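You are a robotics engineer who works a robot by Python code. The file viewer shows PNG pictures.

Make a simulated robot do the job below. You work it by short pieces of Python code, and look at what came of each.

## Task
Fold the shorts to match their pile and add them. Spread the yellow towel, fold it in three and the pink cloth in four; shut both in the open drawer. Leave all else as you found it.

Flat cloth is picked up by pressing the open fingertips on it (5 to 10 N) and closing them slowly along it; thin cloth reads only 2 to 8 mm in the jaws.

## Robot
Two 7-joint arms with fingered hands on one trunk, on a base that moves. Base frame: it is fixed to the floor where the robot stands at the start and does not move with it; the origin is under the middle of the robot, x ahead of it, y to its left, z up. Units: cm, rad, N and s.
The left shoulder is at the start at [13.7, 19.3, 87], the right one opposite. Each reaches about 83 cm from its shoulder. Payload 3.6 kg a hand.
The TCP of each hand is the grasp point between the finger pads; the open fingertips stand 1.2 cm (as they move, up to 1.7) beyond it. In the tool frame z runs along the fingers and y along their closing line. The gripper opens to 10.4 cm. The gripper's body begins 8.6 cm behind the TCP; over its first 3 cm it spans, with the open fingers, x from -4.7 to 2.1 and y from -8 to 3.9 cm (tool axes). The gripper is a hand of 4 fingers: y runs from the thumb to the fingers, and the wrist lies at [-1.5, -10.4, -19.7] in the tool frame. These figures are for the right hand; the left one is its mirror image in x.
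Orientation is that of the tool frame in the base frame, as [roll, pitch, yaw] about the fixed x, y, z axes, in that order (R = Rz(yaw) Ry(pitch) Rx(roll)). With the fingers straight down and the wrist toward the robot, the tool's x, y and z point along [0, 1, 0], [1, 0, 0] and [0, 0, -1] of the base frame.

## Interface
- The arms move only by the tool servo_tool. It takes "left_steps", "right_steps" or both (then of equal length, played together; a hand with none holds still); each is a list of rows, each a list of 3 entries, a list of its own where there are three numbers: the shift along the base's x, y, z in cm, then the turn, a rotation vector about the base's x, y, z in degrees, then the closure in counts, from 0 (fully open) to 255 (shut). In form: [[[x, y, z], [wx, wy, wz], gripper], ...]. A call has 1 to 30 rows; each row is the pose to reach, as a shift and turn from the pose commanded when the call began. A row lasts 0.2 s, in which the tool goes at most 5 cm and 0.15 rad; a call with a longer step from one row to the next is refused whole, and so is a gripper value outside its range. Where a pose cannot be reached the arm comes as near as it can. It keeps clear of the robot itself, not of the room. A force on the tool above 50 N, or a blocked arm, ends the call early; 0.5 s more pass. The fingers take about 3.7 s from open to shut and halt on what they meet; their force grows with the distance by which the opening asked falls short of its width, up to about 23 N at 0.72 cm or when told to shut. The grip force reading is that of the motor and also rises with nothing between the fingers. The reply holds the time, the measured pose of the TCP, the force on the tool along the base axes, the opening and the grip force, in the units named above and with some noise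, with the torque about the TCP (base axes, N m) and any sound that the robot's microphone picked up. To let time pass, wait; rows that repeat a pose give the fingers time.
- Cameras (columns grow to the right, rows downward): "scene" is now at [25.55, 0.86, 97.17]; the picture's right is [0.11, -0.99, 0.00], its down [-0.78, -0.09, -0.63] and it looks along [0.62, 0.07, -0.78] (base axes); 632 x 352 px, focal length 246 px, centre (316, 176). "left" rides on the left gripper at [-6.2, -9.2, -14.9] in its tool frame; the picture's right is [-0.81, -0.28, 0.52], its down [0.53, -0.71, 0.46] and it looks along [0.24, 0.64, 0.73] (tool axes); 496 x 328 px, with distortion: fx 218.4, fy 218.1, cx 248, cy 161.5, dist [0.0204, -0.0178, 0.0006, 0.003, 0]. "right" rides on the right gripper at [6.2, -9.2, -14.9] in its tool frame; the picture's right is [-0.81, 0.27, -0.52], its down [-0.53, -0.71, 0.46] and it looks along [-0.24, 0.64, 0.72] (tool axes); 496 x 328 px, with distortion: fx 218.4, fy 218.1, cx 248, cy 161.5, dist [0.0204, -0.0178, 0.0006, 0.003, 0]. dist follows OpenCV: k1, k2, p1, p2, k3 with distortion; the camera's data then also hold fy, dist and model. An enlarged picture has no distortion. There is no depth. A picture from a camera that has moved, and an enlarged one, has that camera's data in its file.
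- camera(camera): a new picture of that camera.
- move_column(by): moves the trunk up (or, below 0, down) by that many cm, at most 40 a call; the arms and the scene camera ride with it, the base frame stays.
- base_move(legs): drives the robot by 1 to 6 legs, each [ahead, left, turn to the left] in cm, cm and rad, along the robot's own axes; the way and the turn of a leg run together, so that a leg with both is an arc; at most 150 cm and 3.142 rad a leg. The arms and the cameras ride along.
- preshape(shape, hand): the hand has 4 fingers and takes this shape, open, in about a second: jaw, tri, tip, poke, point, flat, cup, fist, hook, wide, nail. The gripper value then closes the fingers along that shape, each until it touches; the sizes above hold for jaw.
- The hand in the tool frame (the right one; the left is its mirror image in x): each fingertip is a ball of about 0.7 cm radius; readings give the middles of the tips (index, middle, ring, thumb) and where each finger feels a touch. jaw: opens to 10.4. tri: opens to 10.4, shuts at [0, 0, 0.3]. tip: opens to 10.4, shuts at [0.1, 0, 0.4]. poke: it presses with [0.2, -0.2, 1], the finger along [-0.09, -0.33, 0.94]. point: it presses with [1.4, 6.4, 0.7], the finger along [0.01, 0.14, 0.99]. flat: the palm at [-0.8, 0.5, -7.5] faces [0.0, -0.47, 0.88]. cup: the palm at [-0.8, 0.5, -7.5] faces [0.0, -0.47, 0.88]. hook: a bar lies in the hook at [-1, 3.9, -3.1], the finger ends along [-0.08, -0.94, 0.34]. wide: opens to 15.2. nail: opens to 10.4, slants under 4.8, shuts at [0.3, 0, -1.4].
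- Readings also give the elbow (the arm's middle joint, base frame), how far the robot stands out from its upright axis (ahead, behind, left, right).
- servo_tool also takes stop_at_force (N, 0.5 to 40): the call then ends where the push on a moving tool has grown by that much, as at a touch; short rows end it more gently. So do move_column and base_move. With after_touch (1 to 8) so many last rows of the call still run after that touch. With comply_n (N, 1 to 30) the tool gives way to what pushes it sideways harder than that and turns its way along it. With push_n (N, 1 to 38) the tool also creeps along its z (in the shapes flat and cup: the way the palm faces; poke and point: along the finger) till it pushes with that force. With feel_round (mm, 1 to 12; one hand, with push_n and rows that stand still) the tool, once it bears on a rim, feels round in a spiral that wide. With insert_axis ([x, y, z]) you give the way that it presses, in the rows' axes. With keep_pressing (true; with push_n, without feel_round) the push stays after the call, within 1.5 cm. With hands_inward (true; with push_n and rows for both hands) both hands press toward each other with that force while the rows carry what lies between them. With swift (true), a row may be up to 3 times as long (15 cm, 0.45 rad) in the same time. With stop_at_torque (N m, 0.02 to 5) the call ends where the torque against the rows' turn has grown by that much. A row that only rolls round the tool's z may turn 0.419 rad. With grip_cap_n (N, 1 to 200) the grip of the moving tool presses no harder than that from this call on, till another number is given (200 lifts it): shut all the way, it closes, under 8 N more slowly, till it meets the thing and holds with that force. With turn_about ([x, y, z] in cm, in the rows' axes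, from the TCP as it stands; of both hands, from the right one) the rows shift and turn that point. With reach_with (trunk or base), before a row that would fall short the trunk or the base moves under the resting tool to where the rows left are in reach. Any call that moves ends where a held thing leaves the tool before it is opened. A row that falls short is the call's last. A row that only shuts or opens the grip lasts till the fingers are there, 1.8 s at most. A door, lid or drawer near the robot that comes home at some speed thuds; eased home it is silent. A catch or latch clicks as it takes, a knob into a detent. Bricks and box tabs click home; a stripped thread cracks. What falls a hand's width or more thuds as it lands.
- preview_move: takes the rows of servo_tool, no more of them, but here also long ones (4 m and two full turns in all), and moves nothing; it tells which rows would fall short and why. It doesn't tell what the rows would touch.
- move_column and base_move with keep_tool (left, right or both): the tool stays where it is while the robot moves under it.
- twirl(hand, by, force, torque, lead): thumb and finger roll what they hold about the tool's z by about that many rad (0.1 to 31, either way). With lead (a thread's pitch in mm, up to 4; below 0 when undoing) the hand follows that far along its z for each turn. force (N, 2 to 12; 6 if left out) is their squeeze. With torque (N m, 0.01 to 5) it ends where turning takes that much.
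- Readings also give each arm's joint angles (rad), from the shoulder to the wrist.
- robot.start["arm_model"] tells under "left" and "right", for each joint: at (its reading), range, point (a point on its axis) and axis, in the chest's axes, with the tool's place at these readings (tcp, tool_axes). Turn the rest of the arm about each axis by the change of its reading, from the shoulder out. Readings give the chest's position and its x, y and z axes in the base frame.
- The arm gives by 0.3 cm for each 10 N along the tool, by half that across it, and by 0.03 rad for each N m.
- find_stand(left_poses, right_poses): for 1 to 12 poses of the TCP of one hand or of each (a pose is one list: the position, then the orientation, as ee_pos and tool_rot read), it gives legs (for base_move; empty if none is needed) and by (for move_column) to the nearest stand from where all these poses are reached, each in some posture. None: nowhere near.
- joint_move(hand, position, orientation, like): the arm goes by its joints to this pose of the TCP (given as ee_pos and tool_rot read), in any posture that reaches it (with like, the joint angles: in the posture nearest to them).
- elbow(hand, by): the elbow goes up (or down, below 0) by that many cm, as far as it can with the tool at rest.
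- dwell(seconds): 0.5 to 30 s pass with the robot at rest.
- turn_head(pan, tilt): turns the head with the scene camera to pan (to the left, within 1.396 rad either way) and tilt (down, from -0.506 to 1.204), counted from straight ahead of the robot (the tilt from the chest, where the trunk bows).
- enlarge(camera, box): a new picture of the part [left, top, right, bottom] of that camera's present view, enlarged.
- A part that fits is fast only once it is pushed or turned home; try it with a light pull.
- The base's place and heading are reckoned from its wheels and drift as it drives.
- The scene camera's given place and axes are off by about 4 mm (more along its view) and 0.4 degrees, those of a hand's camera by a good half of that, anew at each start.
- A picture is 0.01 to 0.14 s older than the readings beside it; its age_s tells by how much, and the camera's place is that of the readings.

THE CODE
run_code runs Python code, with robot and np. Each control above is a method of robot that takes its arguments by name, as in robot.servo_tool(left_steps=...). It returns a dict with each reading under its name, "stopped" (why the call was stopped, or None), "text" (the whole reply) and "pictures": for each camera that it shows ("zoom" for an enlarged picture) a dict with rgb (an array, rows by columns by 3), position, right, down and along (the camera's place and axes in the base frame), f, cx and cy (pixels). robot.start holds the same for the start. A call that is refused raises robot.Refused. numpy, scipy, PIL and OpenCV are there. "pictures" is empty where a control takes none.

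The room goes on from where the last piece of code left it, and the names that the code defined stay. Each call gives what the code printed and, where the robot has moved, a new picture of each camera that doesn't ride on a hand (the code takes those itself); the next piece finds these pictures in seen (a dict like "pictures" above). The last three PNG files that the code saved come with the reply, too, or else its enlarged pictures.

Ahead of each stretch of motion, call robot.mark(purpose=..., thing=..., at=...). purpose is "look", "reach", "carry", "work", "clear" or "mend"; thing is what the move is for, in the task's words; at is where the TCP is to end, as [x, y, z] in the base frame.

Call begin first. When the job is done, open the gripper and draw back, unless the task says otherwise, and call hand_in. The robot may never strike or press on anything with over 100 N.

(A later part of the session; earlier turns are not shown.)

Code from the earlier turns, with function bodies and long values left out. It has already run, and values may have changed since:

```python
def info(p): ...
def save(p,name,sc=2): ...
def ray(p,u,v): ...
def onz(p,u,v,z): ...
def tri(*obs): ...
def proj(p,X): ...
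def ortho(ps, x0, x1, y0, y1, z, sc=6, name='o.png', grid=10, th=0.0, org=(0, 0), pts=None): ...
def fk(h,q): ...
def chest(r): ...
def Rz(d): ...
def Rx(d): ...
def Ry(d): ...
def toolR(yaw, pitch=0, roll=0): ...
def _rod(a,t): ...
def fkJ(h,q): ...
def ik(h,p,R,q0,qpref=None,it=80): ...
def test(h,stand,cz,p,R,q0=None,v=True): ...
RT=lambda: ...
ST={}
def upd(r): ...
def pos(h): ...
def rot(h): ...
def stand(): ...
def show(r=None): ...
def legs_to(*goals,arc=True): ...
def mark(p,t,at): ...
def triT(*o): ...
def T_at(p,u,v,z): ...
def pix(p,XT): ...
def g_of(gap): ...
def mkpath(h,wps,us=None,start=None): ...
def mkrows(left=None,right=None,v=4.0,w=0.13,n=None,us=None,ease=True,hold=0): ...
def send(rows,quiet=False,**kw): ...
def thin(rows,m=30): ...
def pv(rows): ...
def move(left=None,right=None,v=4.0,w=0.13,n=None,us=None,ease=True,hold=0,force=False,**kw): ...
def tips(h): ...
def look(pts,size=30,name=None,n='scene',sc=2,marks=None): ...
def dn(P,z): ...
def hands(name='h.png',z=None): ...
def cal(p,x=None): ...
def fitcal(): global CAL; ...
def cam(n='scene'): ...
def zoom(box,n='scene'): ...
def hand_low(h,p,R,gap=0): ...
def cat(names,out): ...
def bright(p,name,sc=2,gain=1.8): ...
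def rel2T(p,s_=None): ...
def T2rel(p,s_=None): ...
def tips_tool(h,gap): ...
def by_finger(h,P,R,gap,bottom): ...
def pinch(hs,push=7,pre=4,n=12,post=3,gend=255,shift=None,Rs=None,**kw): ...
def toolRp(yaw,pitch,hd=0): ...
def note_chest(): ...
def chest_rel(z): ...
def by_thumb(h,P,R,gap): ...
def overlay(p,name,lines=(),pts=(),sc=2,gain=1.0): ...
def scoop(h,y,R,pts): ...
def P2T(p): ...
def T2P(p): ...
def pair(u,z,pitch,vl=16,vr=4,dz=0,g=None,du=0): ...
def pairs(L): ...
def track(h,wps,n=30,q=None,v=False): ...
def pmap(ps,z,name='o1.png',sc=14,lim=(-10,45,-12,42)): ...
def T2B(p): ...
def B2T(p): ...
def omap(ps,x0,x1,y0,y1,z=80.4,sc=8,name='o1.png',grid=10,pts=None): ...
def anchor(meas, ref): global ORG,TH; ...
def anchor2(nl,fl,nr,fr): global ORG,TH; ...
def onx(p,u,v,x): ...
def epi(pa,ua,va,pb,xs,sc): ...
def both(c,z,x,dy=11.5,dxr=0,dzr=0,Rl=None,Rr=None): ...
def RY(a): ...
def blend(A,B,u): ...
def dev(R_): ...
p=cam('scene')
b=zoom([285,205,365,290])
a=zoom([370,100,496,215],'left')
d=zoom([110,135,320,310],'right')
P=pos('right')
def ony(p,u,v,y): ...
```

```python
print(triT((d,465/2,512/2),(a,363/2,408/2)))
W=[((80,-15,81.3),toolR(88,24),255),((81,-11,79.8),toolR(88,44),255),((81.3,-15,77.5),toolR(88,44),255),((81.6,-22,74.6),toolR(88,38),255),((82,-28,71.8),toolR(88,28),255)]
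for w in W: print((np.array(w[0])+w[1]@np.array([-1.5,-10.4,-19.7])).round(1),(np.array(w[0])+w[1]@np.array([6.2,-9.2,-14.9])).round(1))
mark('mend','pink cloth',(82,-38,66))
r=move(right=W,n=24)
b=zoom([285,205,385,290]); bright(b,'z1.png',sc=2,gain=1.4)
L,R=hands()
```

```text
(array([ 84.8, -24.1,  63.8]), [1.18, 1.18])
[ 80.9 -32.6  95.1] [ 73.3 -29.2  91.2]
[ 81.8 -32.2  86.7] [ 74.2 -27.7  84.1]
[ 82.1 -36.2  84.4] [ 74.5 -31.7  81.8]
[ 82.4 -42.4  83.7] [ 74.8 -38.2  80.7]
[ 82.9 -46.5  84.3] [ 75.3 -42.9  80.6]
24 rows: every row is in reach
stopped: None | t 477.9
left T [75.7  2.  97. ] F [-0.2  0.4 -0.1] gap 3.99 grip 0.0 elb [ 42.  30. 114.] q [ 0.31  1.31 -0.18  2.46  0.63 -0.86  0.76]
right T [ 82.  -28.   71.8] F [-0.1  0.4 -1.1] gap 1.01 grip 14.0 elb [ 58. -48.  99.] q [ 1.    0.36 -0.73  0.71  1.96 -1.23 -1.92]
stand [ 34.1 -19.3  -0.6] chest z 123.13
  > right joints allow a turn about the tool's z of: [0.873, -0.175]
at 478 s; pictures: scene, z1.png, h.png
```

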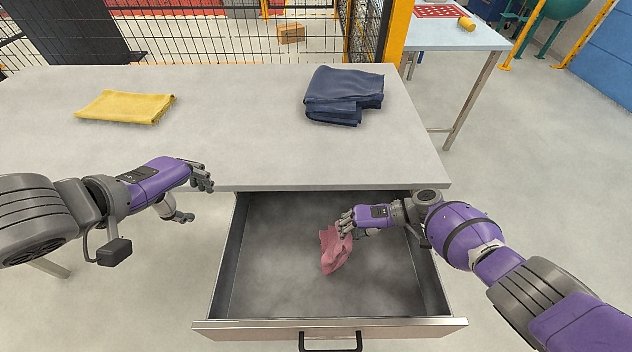

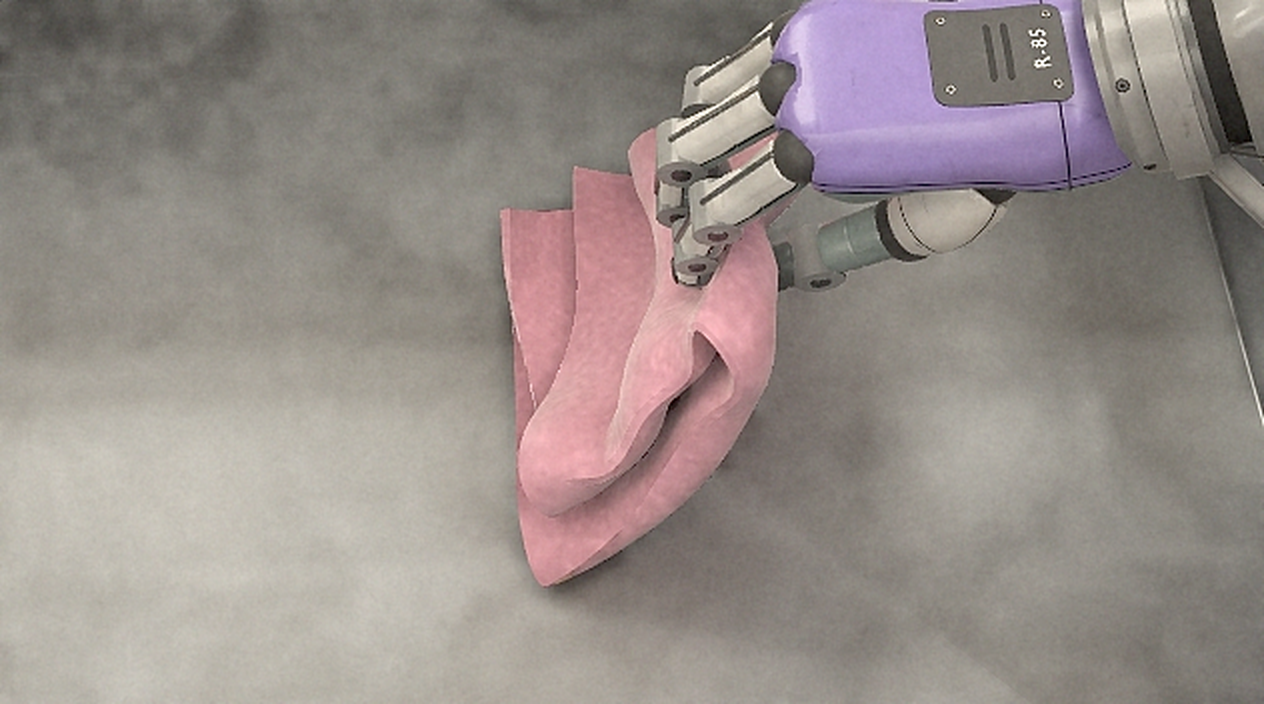

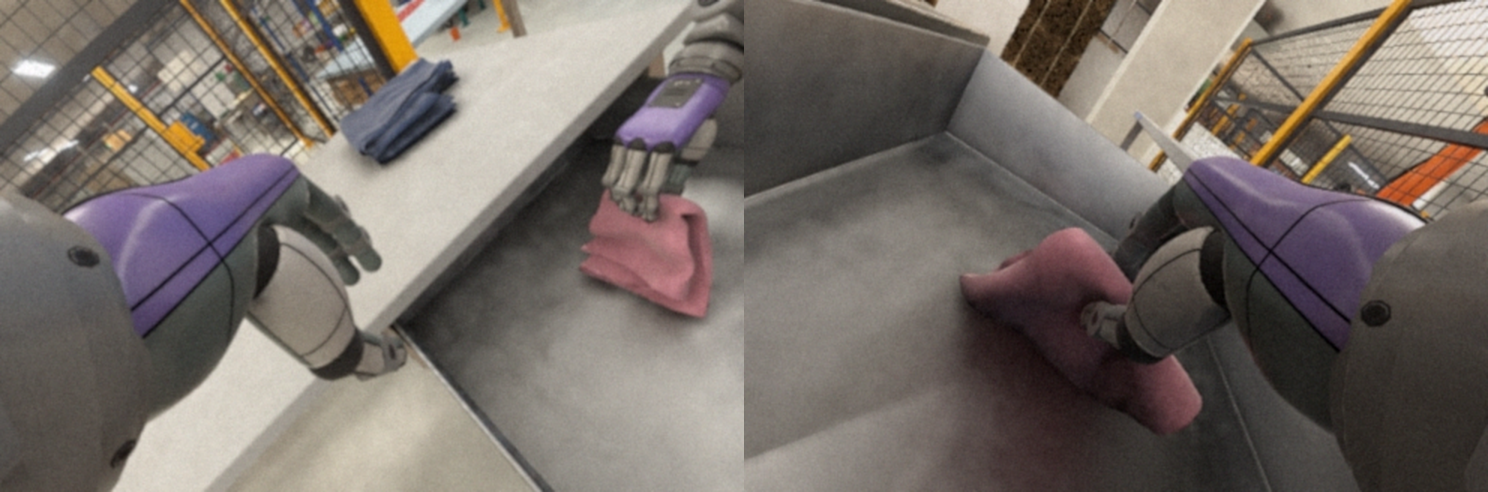

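```python
W=[((82,-33.5,68.6),toolR(86,12),255),((82,-37.3,66.0),toolR(84,-3),255)]
r=move(right=W,n=9)
b=zoom([310,205,410,290]); bright(b,'z1.png',sc=2,gain=1.4)
a=zoom([385,90,496,200],'left'); bright(a,'z2.png',sc=2,gain=1.4)
L,R=hands()
```

```text
9 rows: every row is in reach
stopped: None | t 480.1
left T [75.7  2.  97. ] F [-0.2  0.3  0. ] gap 3.99 grip 0.1 elb [ 42.  30. 114.] q [ 0.31  1.31 -0.18  2.46  0.63 -0.86  0.76]
right T [ 82.  -37.3  66.2] F [0.7 1.4 3.4] gap 0.8 grip 14.3 elb [ 58. -52. 101.] q [ 1.05  0.5  -1.    0.88  1.6  -0.98 -1.53]
stand [ 34.1 -19.3  -0.6] chest z 123.1
  > right joints allow a turn about the tool's z of: [3.316, -0.349]
at 480 s; pictures: scene, z1.png, z2.png, h.png
```

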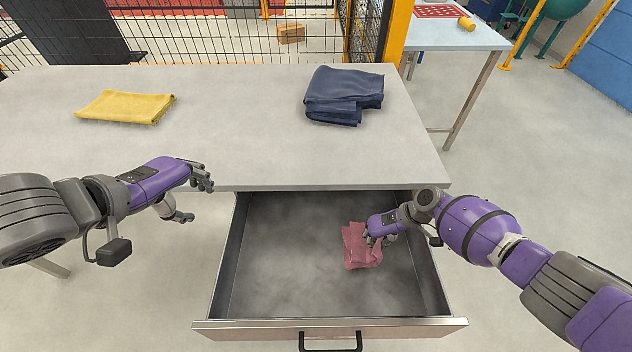

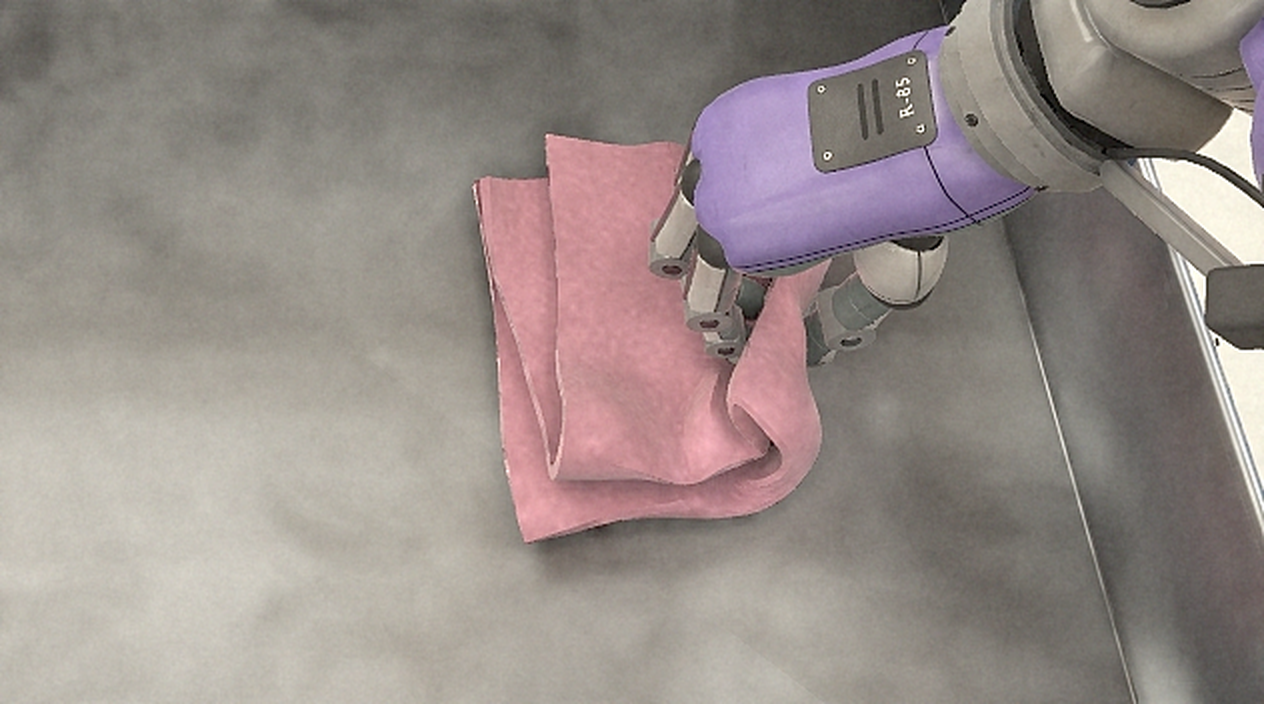

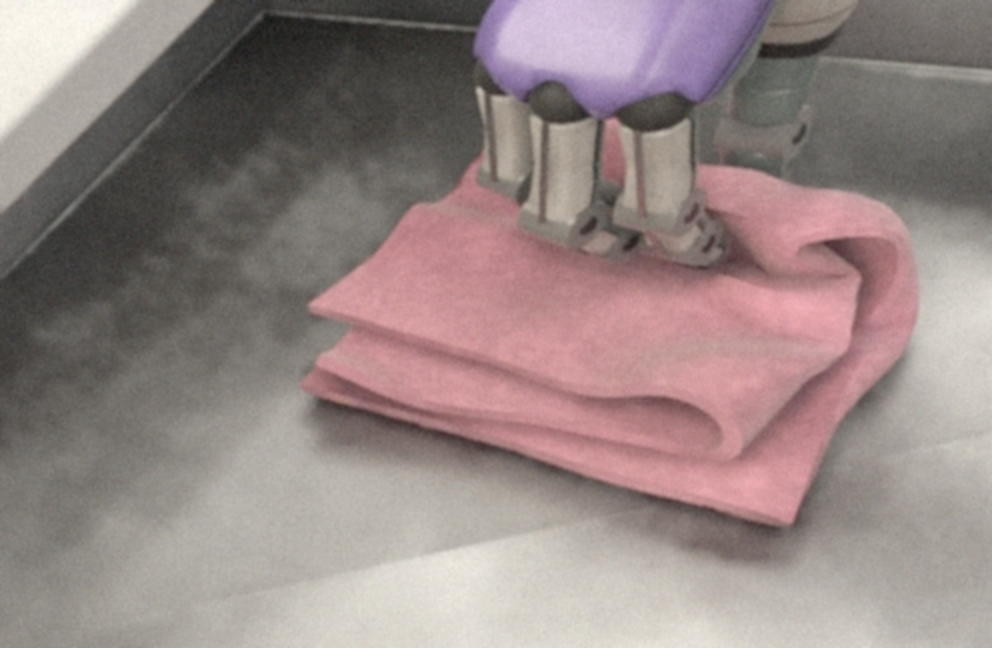

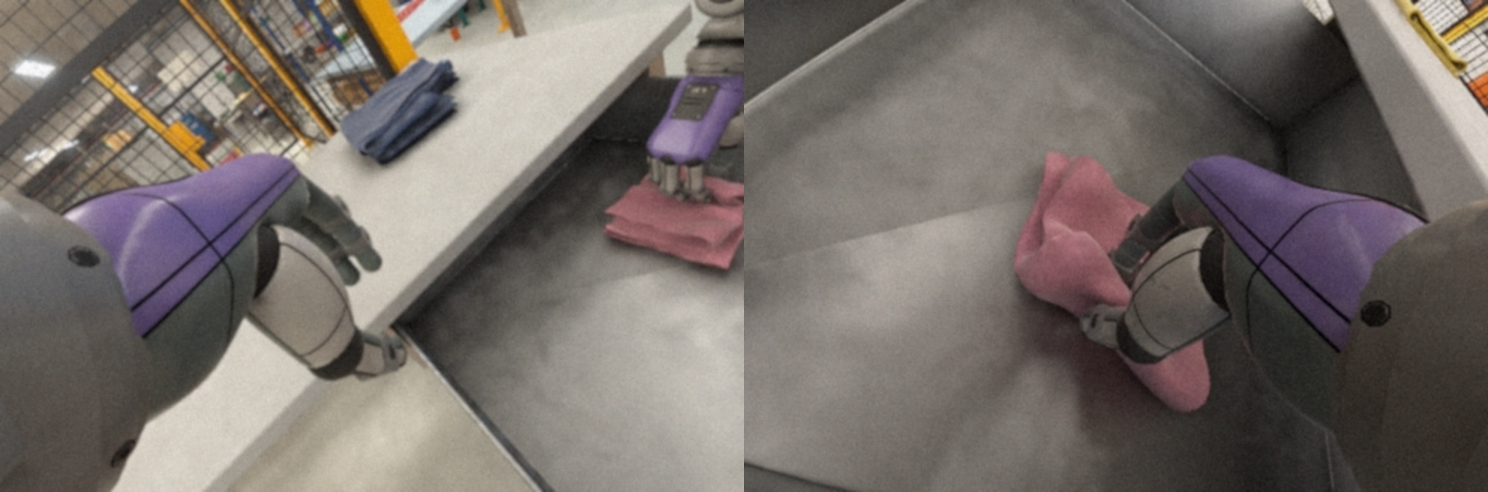

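```python
g=g_of(4.0)
mark('clear','pink cloth',(78,-36,88))
W=[((82,-37.6,66.7),toolR(84,-5),g_of(2.0)),((81.8,-38.8,67.0),toolR(84,-10),g),((81.3,-41.0,68.0),toolR(84,-12),g),((80.5,-41,73),toolR(80,-8),g),((78,-39,82),toolR(55,2),g),((78,-34,92),toolR(20,12),g)]
r=move(right=W,us=[0.12,0.26,0.38,0.52,0.74,1],n=26,ease=False)
b=zoom([325,205,425,290]); bright(b,'z1.png',sc=2,gain=1.4)
a=zoom([385,90,496,200],'left'); bright(a,'z2.png',sc=2,gain=1.4)
L,R=hands()
```

```text
26 rows: every row is in reach
stopped: None | t 485.8
left T [75.7  2.  97. ] F [-0.1  0.3  0. ] gap 3.99 grip 0.1 elb [ 42.  30. 114.] q [ 0.31  1.31 -0.18  2.46  0.63 -0.86  0.76]
right T [ 78.  -34.   91.8] F [-0.2 -0.  -0.5] gap 4.17 grip 0.1 elb [ 48. -63. 105.] q [ 0.76  0.96 -0.72  2.33  0.43 -1.11  0.74]
stand [ 34.1 -19.3  -0.6] chest z 123.09
  > right joints allow a turn about the tool's z of: [1.745, -4.014]
at 486 s; pictures: scene, z1.png, z2.png, h.png
```

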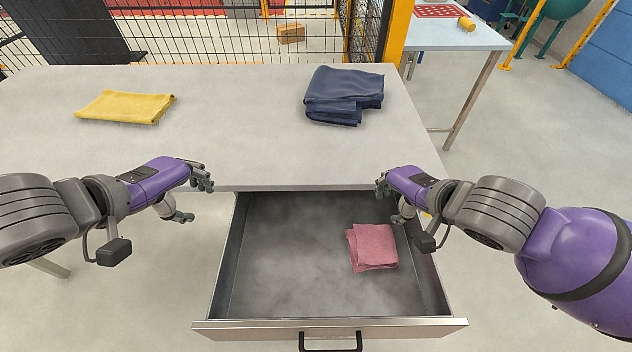

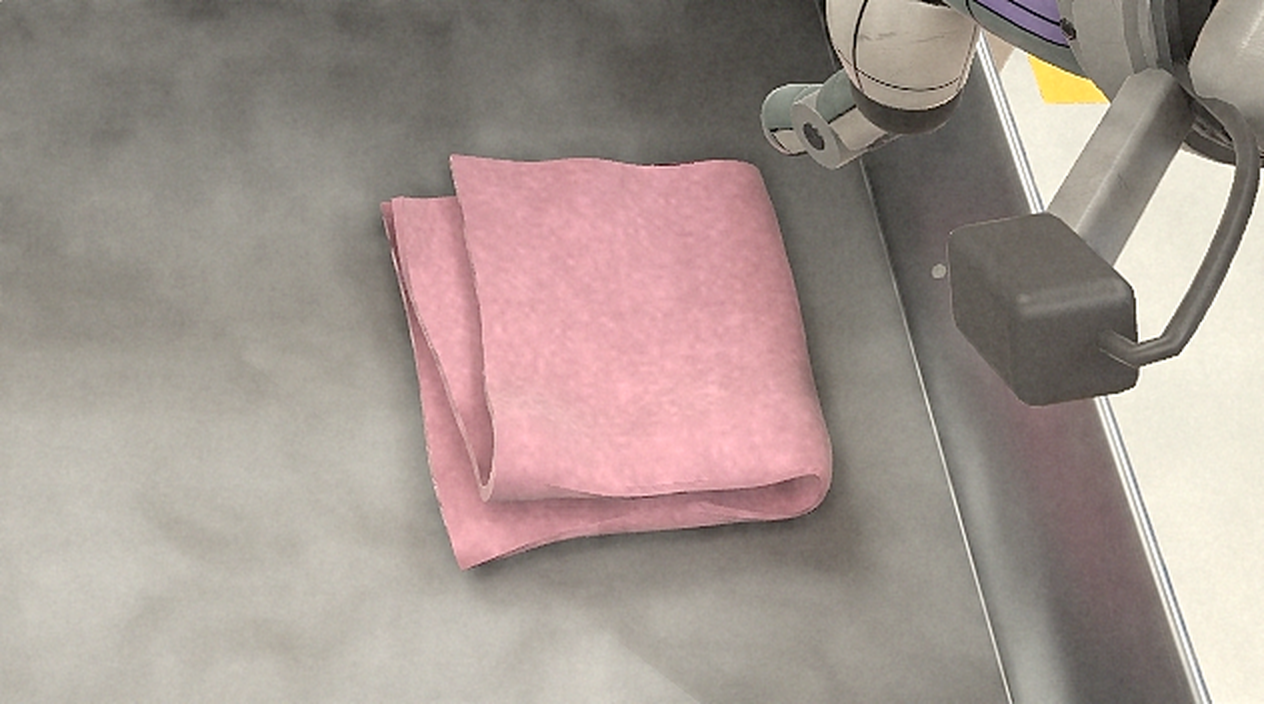

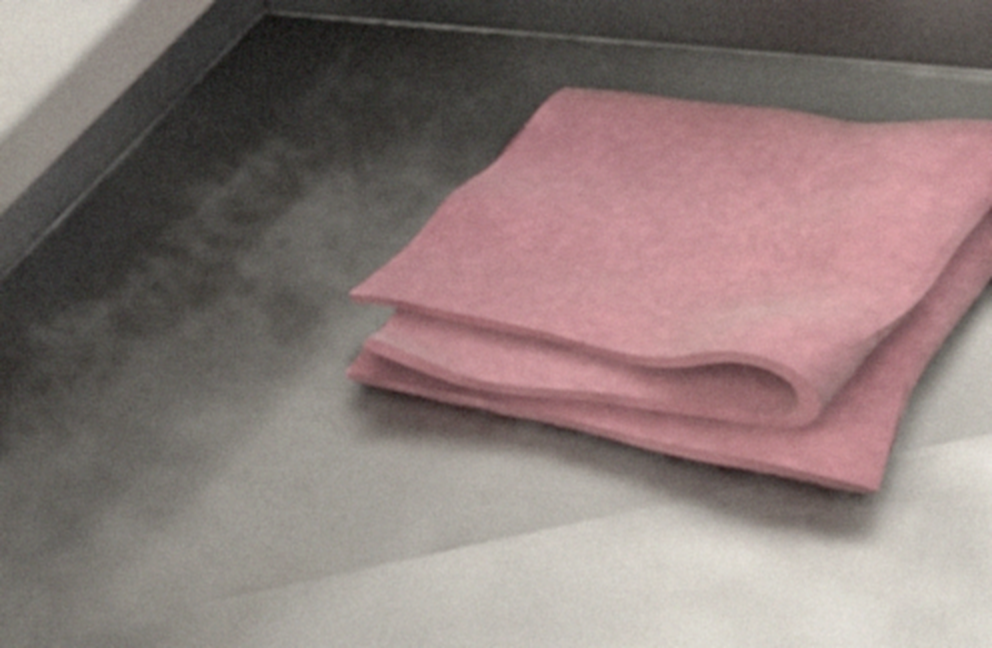

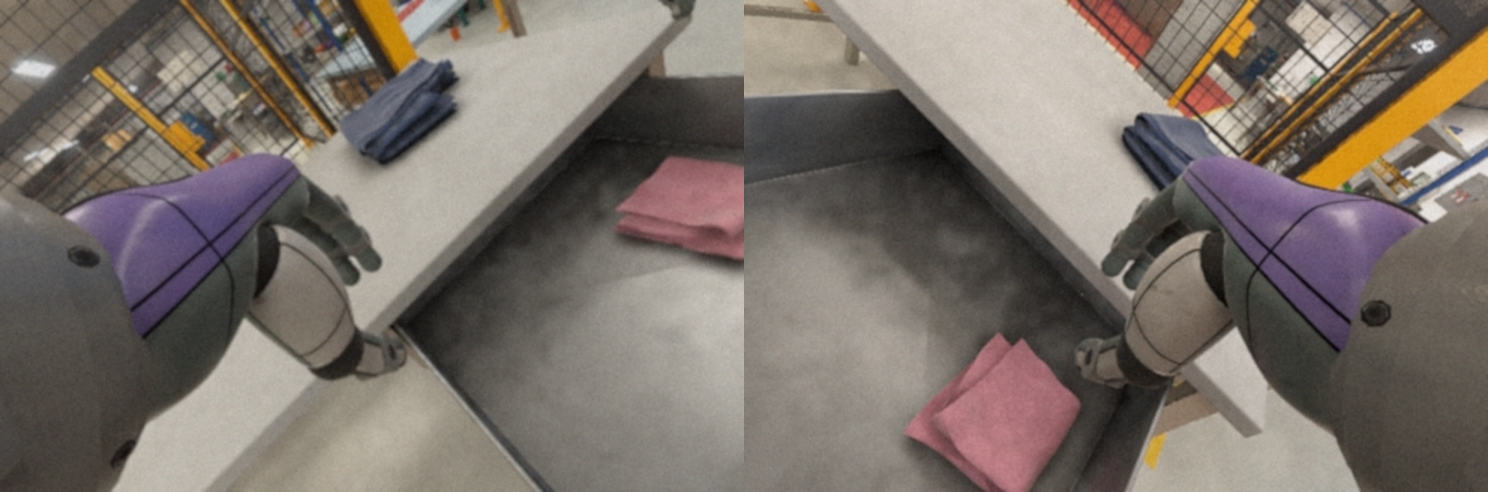

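```python
d=zoom([95,210,240,328],'right'); bright(d,'z3.png',sc=2,gain=1.4)
for k,o in {'top far':((b,451,155),(a,352,294)),'2nd far':((b,393,198),(a,370,342)),'3rd far':((b,381,204),(a,349,375)),'top near':((b,487,497),(a,812,418)),'low near':((b,464,568),(a,878,488)),'crease far':((b,752,163),(a,565,90))}.items():
    X,res=triT(*[(p_,u/2,v/2) for p_,u,v in o]); print(k,X,res)
omap([b],68,96,-50,-22,z=64.8,sc=24,grid=5)
```

```text
top far [ 89.4 -30.9  65.6] [0.11, 0.11]
2nd far [ 87.  -28.4  66.6] [0.08, 0.08]
3rd far [ 87.9 -28.2  64.5] [0.1, 0.1]
top near [ 76.3 -30.7  65.6] [0.1, 0.1]
low near [ 74.4 -29.9  64.4] [0.14, 0.14]
crease far [ 88.9 -42.2  65.6] [0.1, 0.1]
at 486 s; pictures: z3.png, o1.png
```

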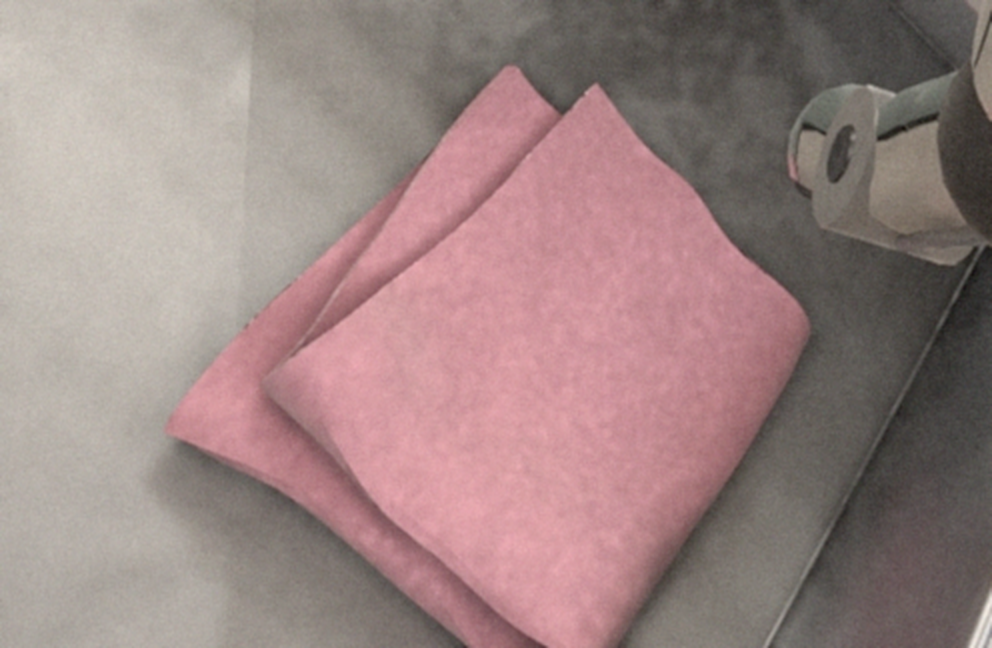

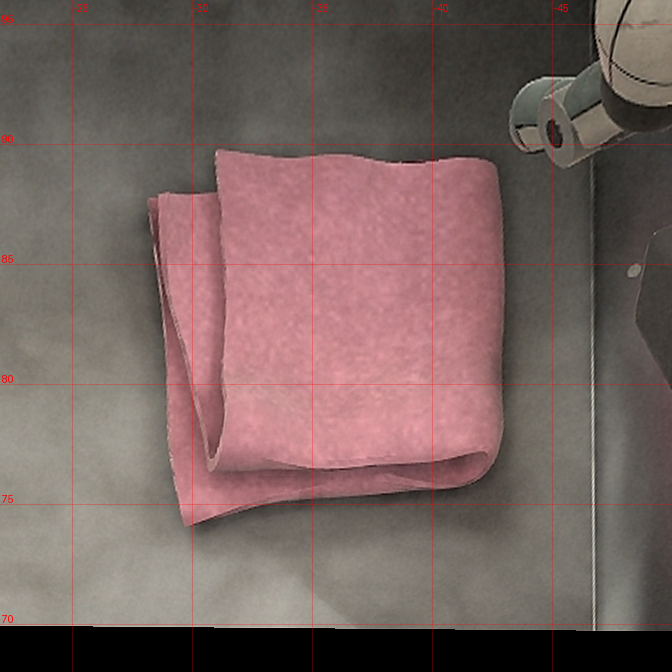

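```python
e=zoom([135,85,195,130]); bright(e,'z1.png',sc=2,gain=1.0)
print(T_at(e,100,100,81))
```

```text
[137.9  51.2  81. ]
at 486 s; pictures: z1.png
```

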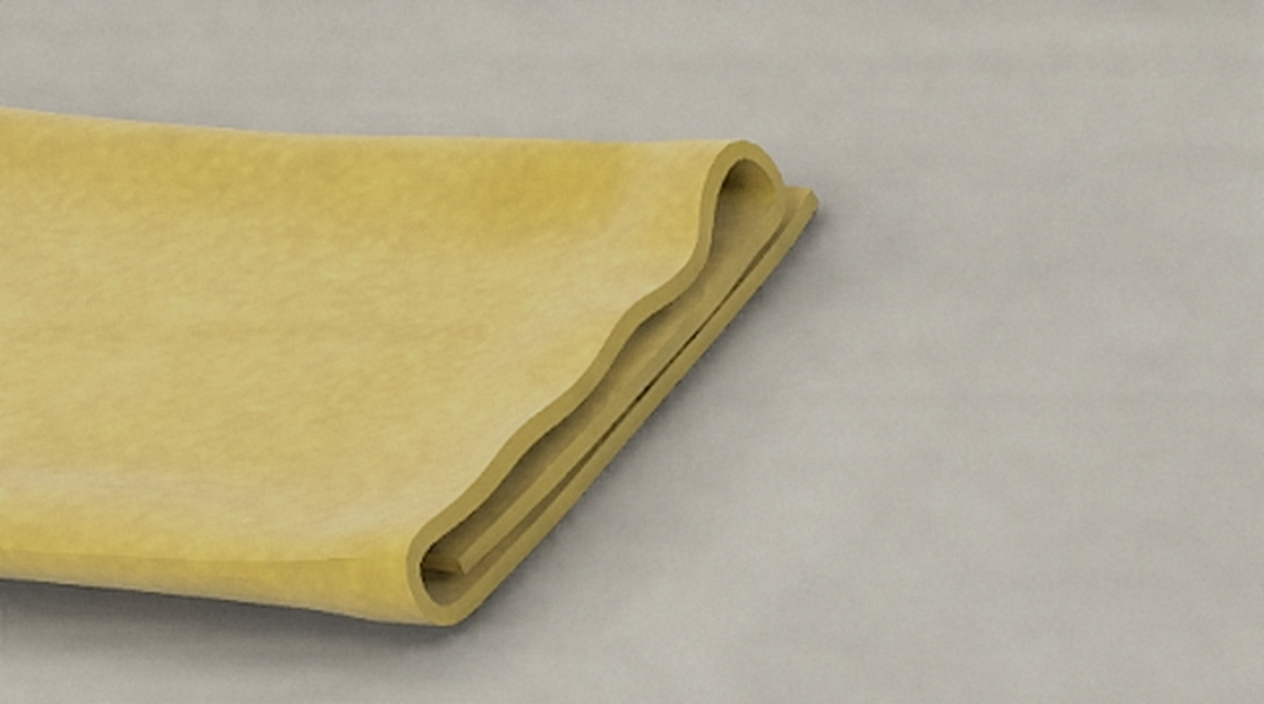

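```python
mark('reach','yellow towel',(100,38,92))
lg=legs_to((35,34,0),(55,52,0)); print(lg)
r=robot.base_move(legs=lg); upd(r); show(r)
p=cam('scene'); save(p,'s.png')
omap([p],85,175,-10,125,z=80.0,sc=7)
```

```text
[[0.6, 53.27, 0.0096], [20.0, 18.0, 0.0]]
stopped: None | t 493.1
left T [95.5 73.  97. ] F [ 0.   0.3 -0.1] gap 3.99 grip 0.0 elb [ 61. 100. 114.] q [ 0.31  1.31 -0.18  2.46  0.63 -0.86  0.76]
right T [98.4 37.  91.8] F [-0.3  0.1  0.1] gap 4.17 grip 0.2 elb [ 69.   7. 105.] q [ 0.76  0.96 -0.72  2.33  0.43 -1.11  0.74]
stand [54.2 50.5  0.4] chest z 123.09
at 493 s; pictures: scene, s.png, o1.png
```

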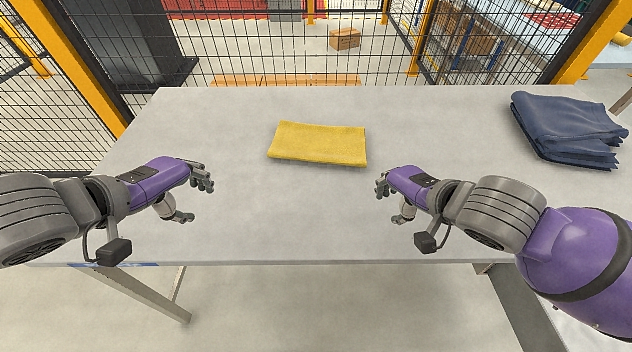

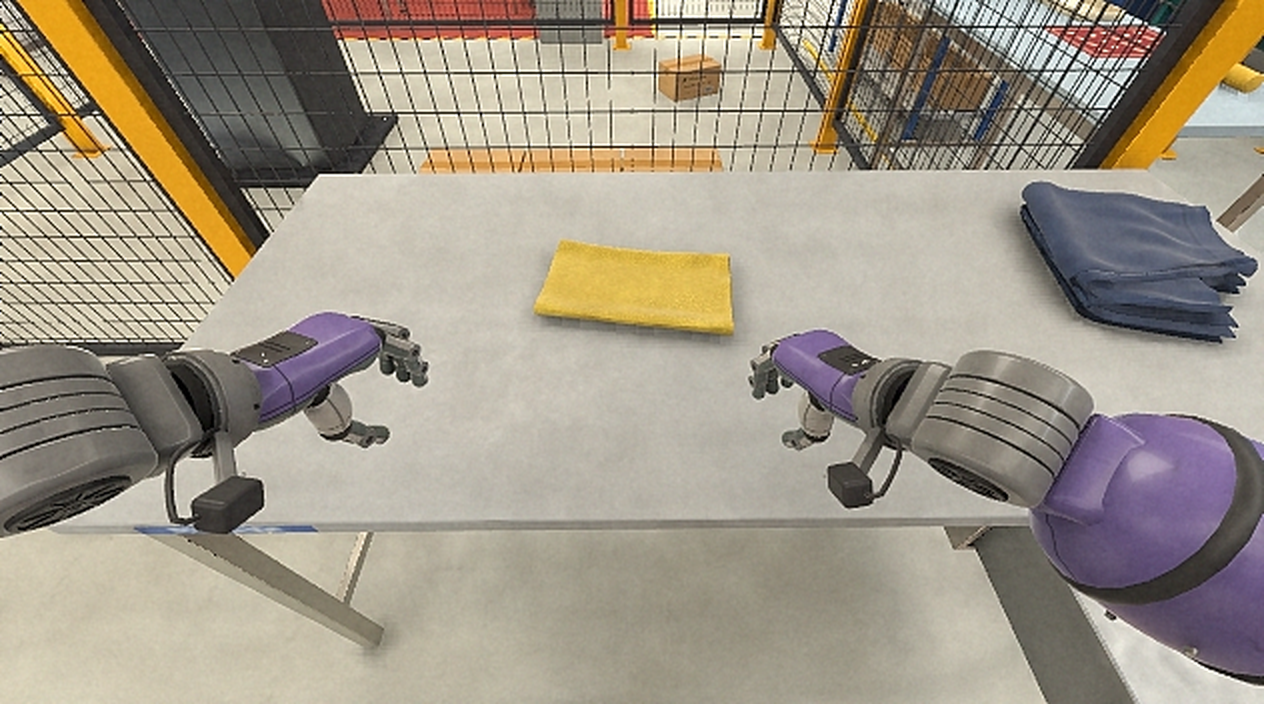

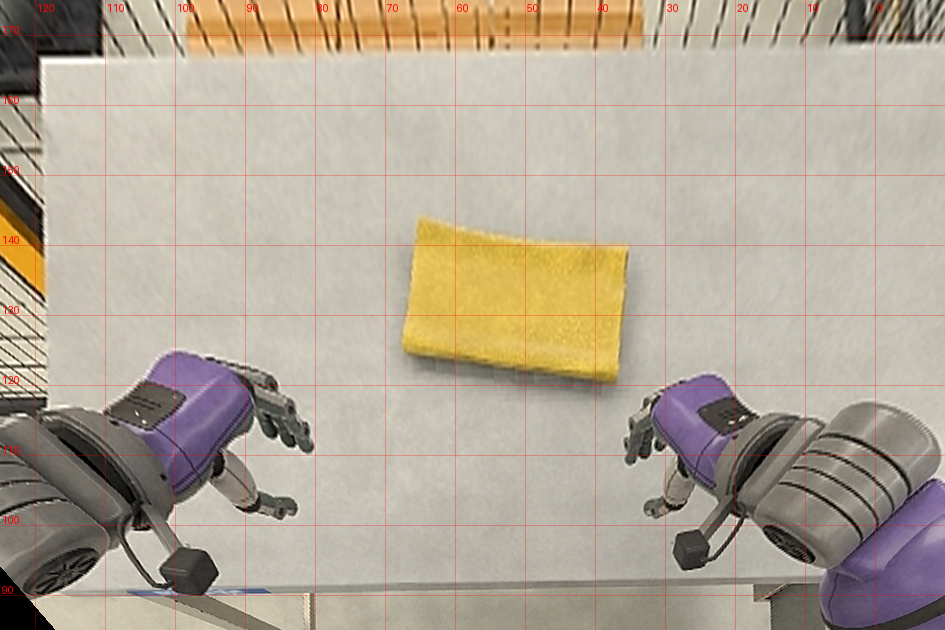

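```python
n1=T_at(p,340/2,524/2,80); n2=T_at(p,1010/2,518/2,80); fl=T_at(p,319/2,174/2,80); fr=T_at(p,1146/2,169/2,80)
b1=T_at(p,340/2,532/2,77); b2=T_at(p,1010/2,526/2,77)
print(n1,n2,fl,fr,b1,b2)
th=0.5*(np.arctan2(n2[0]-n1[0],n1[1]-n2[1])+np.arctan2(fr[0]-fl[0],fl[1]-fr[1])); print(np.degrees(th))
ex=np.array([np.cos(th),np.sin(th)]); ey=np.array([-np.sin(th),np.cos(th)])
mid=(fl[:2]+fr[:2])/2; nm=(n1[:2]+n2[:2])/2
c0=mid+ex*((nm-mid)@ex)
anchor([c0,c0+50*ey],[(93.3,30.1),(93.3,80.1)])
p=cam('scene'); b=zoom([250,105,390,180]); save(b,'z1.png',sc=2)
omap([b],112,150,28,74,z=81.5,sc=20,grid=5)
for h,y,s in (('left',60,-1),('right',42,1)):
    for x,pt in ((131,40),(131,30),(96,40),(96,25)):
        test(h,tuple(stand()),123.1,np.array([x,y,82.7]),toolR(12*s,pt),ST[h+'_joint angles'])
```

```text
[91.1 84.2 80. ] [92.6  9.6 80. ] [166.8 119.3  80. ] [169.6 -56.9  80. ] [91.4 85.6 77. ] [92.9  7.7 77. ]
1.0311585886119512
TH 19.97 ORG [ 1.9 -6.7] res [[0.0, -0.0], [0.0, 0.0]] stand [55.7 51.4 -0.7]
left [131.  60.  83.] err 0.1 q [ 1.13  0.05 -0.39  0.64  0.16  0.01  0.14] marg 0.45 j2 elb [ 28.  20. 101.] wr [55. 15. 91.]
left [131.  60.  83.] err 0.1 q [ 1.21  0.11 -0.62  0.67  0.16 -0.22  0.38] marg 0.51 j2 elb [ 30.  21. 103.] wr [57. 15. 95.]
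left [96. 60. 83.] err 0.1 q [-0.13  0.09 -0.22  2.11 -0.19 -0.23  0.17] marg 0.41 j4 elb [-8. 22. 94.] wr [20. 15. 91.]
left [96. 60. 83.] err 0.1 q [ 0.16  0.5  -0.56  2.22 -0.38 -0.83  0.75] marg 0.29 j4 elb [ 1. 33. 94.] wr [23. 14. 96.]
right [131.  42.  83.] err 0.1 q [ 1.16  0.05 -0.46  0.59  0.2   0.04  0.15] marg 0.45 j2 elb [ 29. -19. 101.] wr [ 55. -15.  91.]
right [131.  42.  83.] err 0.1 q [ 1.24  0.1  -0.66  0.62  0.22 -0.19  0.35] marg 0.50 j2 elb [ 30. -21. 103.] wr [ 57. -14.  95.]
right [96. 42. 83.] err 0.1 q [-0.11  0.13 -0.23  2.1  -0.18 -0.24  0.18] marg 0.41 j4 elb [ -7. -23.  94.] wr [ 21. -15.  91.]
right [96. 42. 83.] err 0.1 q [ 0.16  0.5  -0.55  2.22 -0.35 -0.81  0.72] marg 0.30 j4 elb [  1. -33.  94.] wr [ 23. -14.  96.]
at 493 s; pictures: z1.png, o1.png
```

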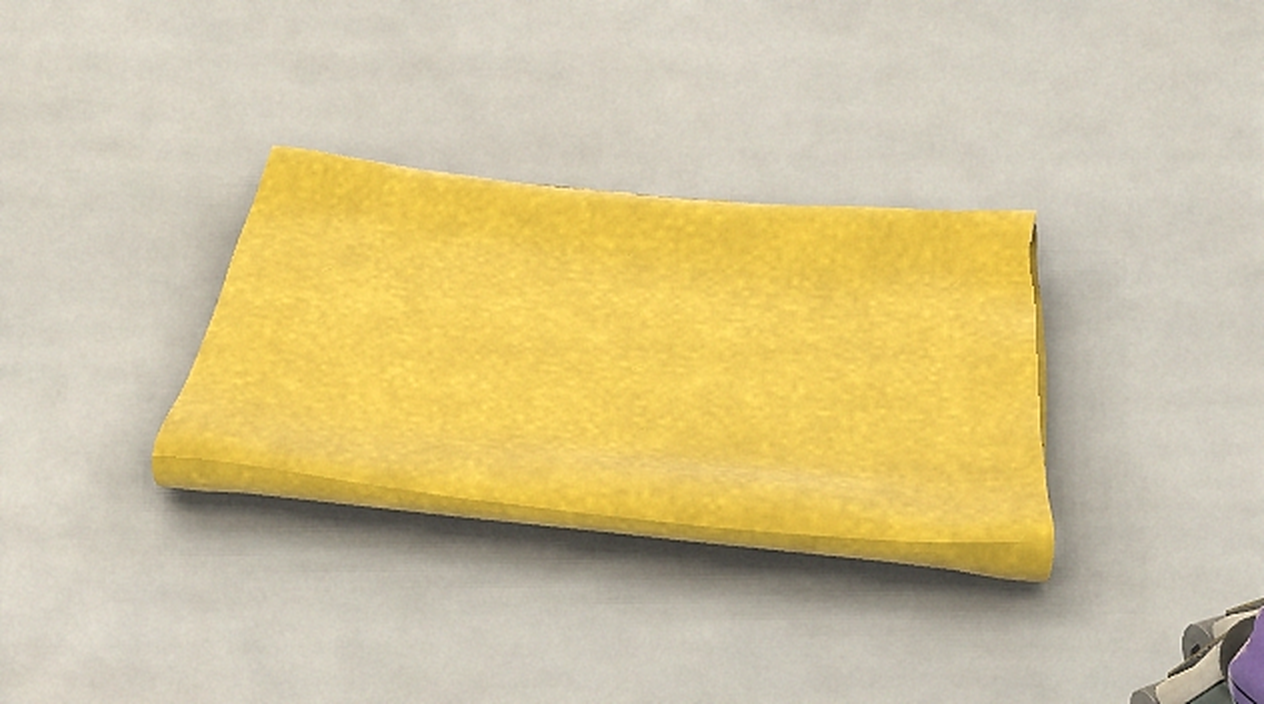

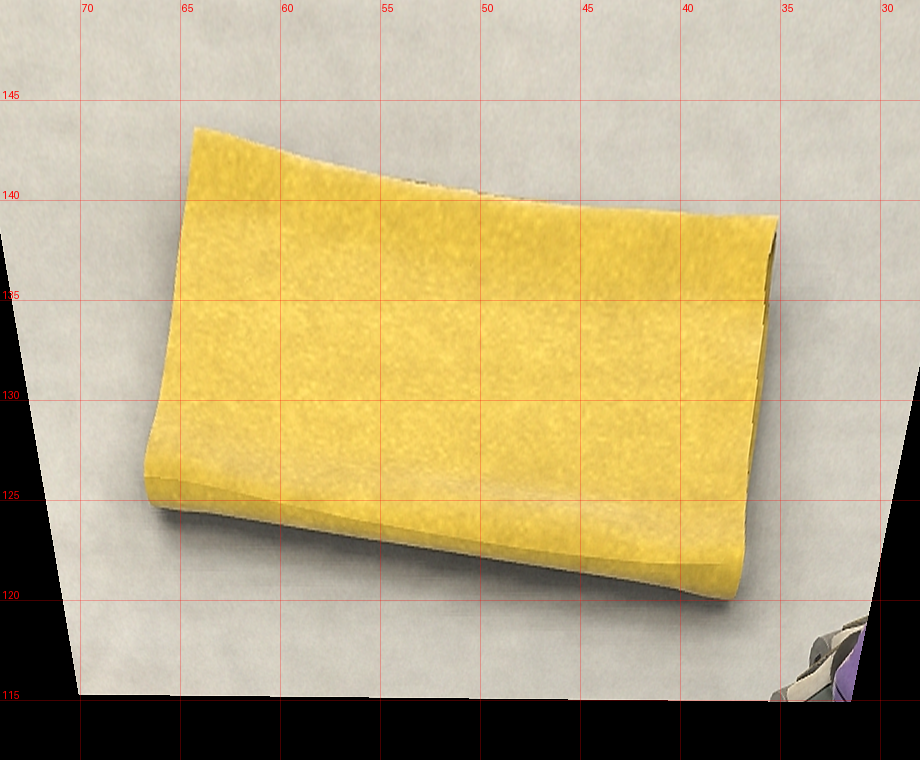

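```python
gp=8.0; g=g_of(gp)
RL=toolR(-9,6); RR=toolR(-5,6)
def by_f(h,P,R_,gap):
    t=tips_tool(h,gap); return np.array(P,float)-R_@((t[0]+t[1])/2)
TL=by_f('left',(131.0,59.3,81.7),RL,gp); TR=by_f('right',(128.3,42.3,81.7),RR,gp)
print(TL,(TL+tips_tool('left',gp)@RL.T).round(1),(TR+tips_tool('right',gp)@RR.T).round(1))
mark('reach','yellow towel',TL)
r=move(left=[(TL+[-6,3,8],toolR(-12,9),g),(TL+[0,0,2.2],RL,g)],right=[(TR+[-6,-1,7.5],toolR(2,8),g),(TR+[0,0,2.2],RR,g)],n=15)
r=move(left=[(TL,RL,g)],right=[(TR,RR,g)],n=4,ease=False,stop_at_force=2)
print(tips('left').round(1),tips('right').round(1),ST.get('left_touch'),ST.get('right_touch'))
L,R=hands()
```

```text
[126.30547071  59.79042411  81.58166193] [[130.9  58.5  81.7]
 [131.1  60.1  81.7]
 [131.5  61.8  82.1]
 [121.6  60.5  80.8]] [[128.4  43.1  81.7]
 [128.2  41.5  81.7]
 [128.1  39.8  82.1]
 [118.9  43.4  80.8]]
15 rows: every row is in reach
stopped: None | t 496.5
left T [126.3  59.8  83.8] F [-0.3  0.6 -0.1] gap 8.22 grip 0.0 elb [ 87.  74. 105.] q [ 1.31  0.15 -0.74  0.86  0.4  -0.85  0.36]
right T [123.6  43.   83.8] F [-0.3 -0.1  0.1] gap 7.94 grip 0.0 elb [ 86.  29. 103.] q [ 1.25  0.18 -0.83  1.05  0.19 -1.04  0.78]
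stand [55.8 51.5 -0.7] chest z 123.09
  > left joints allow a turn about the tool's z of: [0.524, -0.873]
  > right joints allow a turn about the tool's z of: [0.873, -1.047]
4 rows: every row is in reach
stopped: stopped in row 4 (left hand): the force on the tool changed by as much as was asked; the commanded pose now lies on the row's line, as far along as the tool got | t 498.3
left T [126.3  59.8  81.7] F [0.3 0.4 0.9] gap 8.01 grip 0.0 elb [ 87.  73. 105.] q [ 1.3   0.13 -0.74  0.78  0.39 -0.78  0.35]
right T [123.6  42.9  81.6] F [-0.4 -0.1  1.2] gap 7.94 grip 0.0 elb [ 85.  29. 103.] q [ 1.23  0.16 -0.83  0.99  0.16 -0.97  0.79]
stand [55.8 51.5 -0.7] chest z 123.09
  > left joints allow a turn about the tool's z of: [0.349, -0.698]
  > right joints allow a turn about the tool's z of: [0.698, -1.047]
  > stopped in row 4 (left hand): the force on the tool changed by as much as was asked; the commanded pose now lies on the row's line, as far along as the tool got
[[130.8  58.4  81.7]
 [131.   60.1  82. ]
 [131.5  61.8  82.1]
 [121.6  60.5  80.9]] [[128.4  43.1  81.8]
 [128.2  41.3  81.7]
 [128.1  39.8  82.1]
 [118.9  43.3  80.9]] [None, None, None, [-0.39, -3.42, 1.16]] [[0.96, 3.8, 1.23], None, None, None]
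at 498 s; pictures: scene, h.png
```

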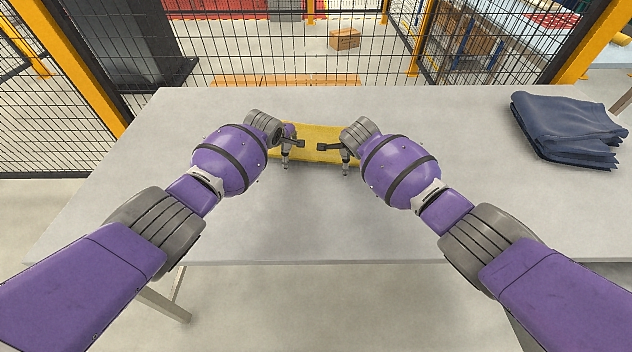

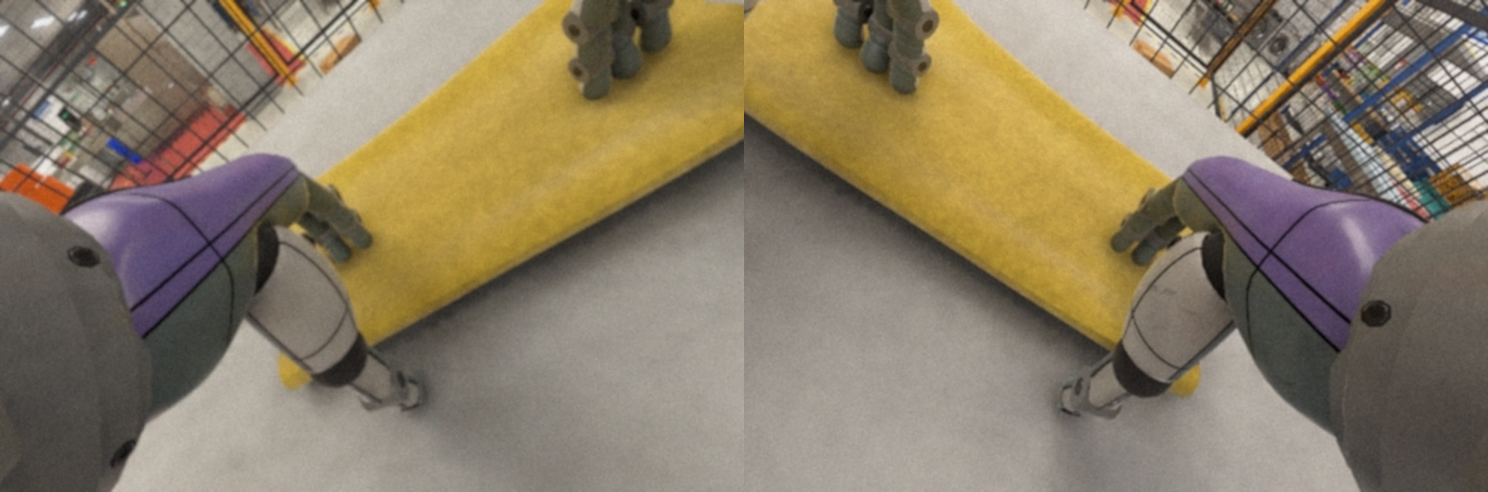

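```python
RL1=toolR(-7,3); RR1=toolR(-3,3); RL2=toolR(0,3); RR2=toolR(4,3)
zl=pos('left')[2]+0.2; zr=pos('right')[2]+0.2
mark('carry','yellow towel',(90.3,60.3,81.9))
r=move(left=[((124.5,59.9,zl),RL1,None),((90.3,60.0,zl),RL2,None)],right=[((122.0,42.9,zr),RR1,None),((90.3,42.5,zr),RR2,None)],us=[0.08,1],n=22,push_n=2.5)
print(tips('left').round(1),tips('right').round(1))
b=zoom([225,190,410,300]); save(b,'z1.png',sc=2)
L,R=hands()
```

```text
22 rows: every row is in reach
stopped: None | t 503.1
left T [90.3 59.9 81.7] F [ 1.4 -1.8  5.1] gap 8.08 grip 0.1 elb [63. 85. 94.] q [ 0.37  0.52 -0.8   2.33 -0.23 -1.48  0.93]
right T [90.4 42.5 81.6] F [2.1 1.7 5.6] gap 7.94 grip 0.2 elb [64. 16. 96.] q [ 0.46  0.64 -0.88  2.33 -0.14 -1.42  0.98]
stand [55.8 51.5 -0.7] chest z 123.1
  > left joints allow a turn about the tool's z of: [5.411, -1.047]
  > right joints allow a turn about the tool's z of: [1.047, -5.236]
[[95.  59.3 81.5]
 [95.1 61.1 81.5]
 [95.2 62.7 81.9]
 [85.5 60.  81.1]] [[95.  43.5 81.5]
 [95.3 41.9 81.5]
 [95.5 40.1 81.9]
 [85.6 42.2 81.1]]
at 504 s; pictures: scene, z1.png, h.png
```

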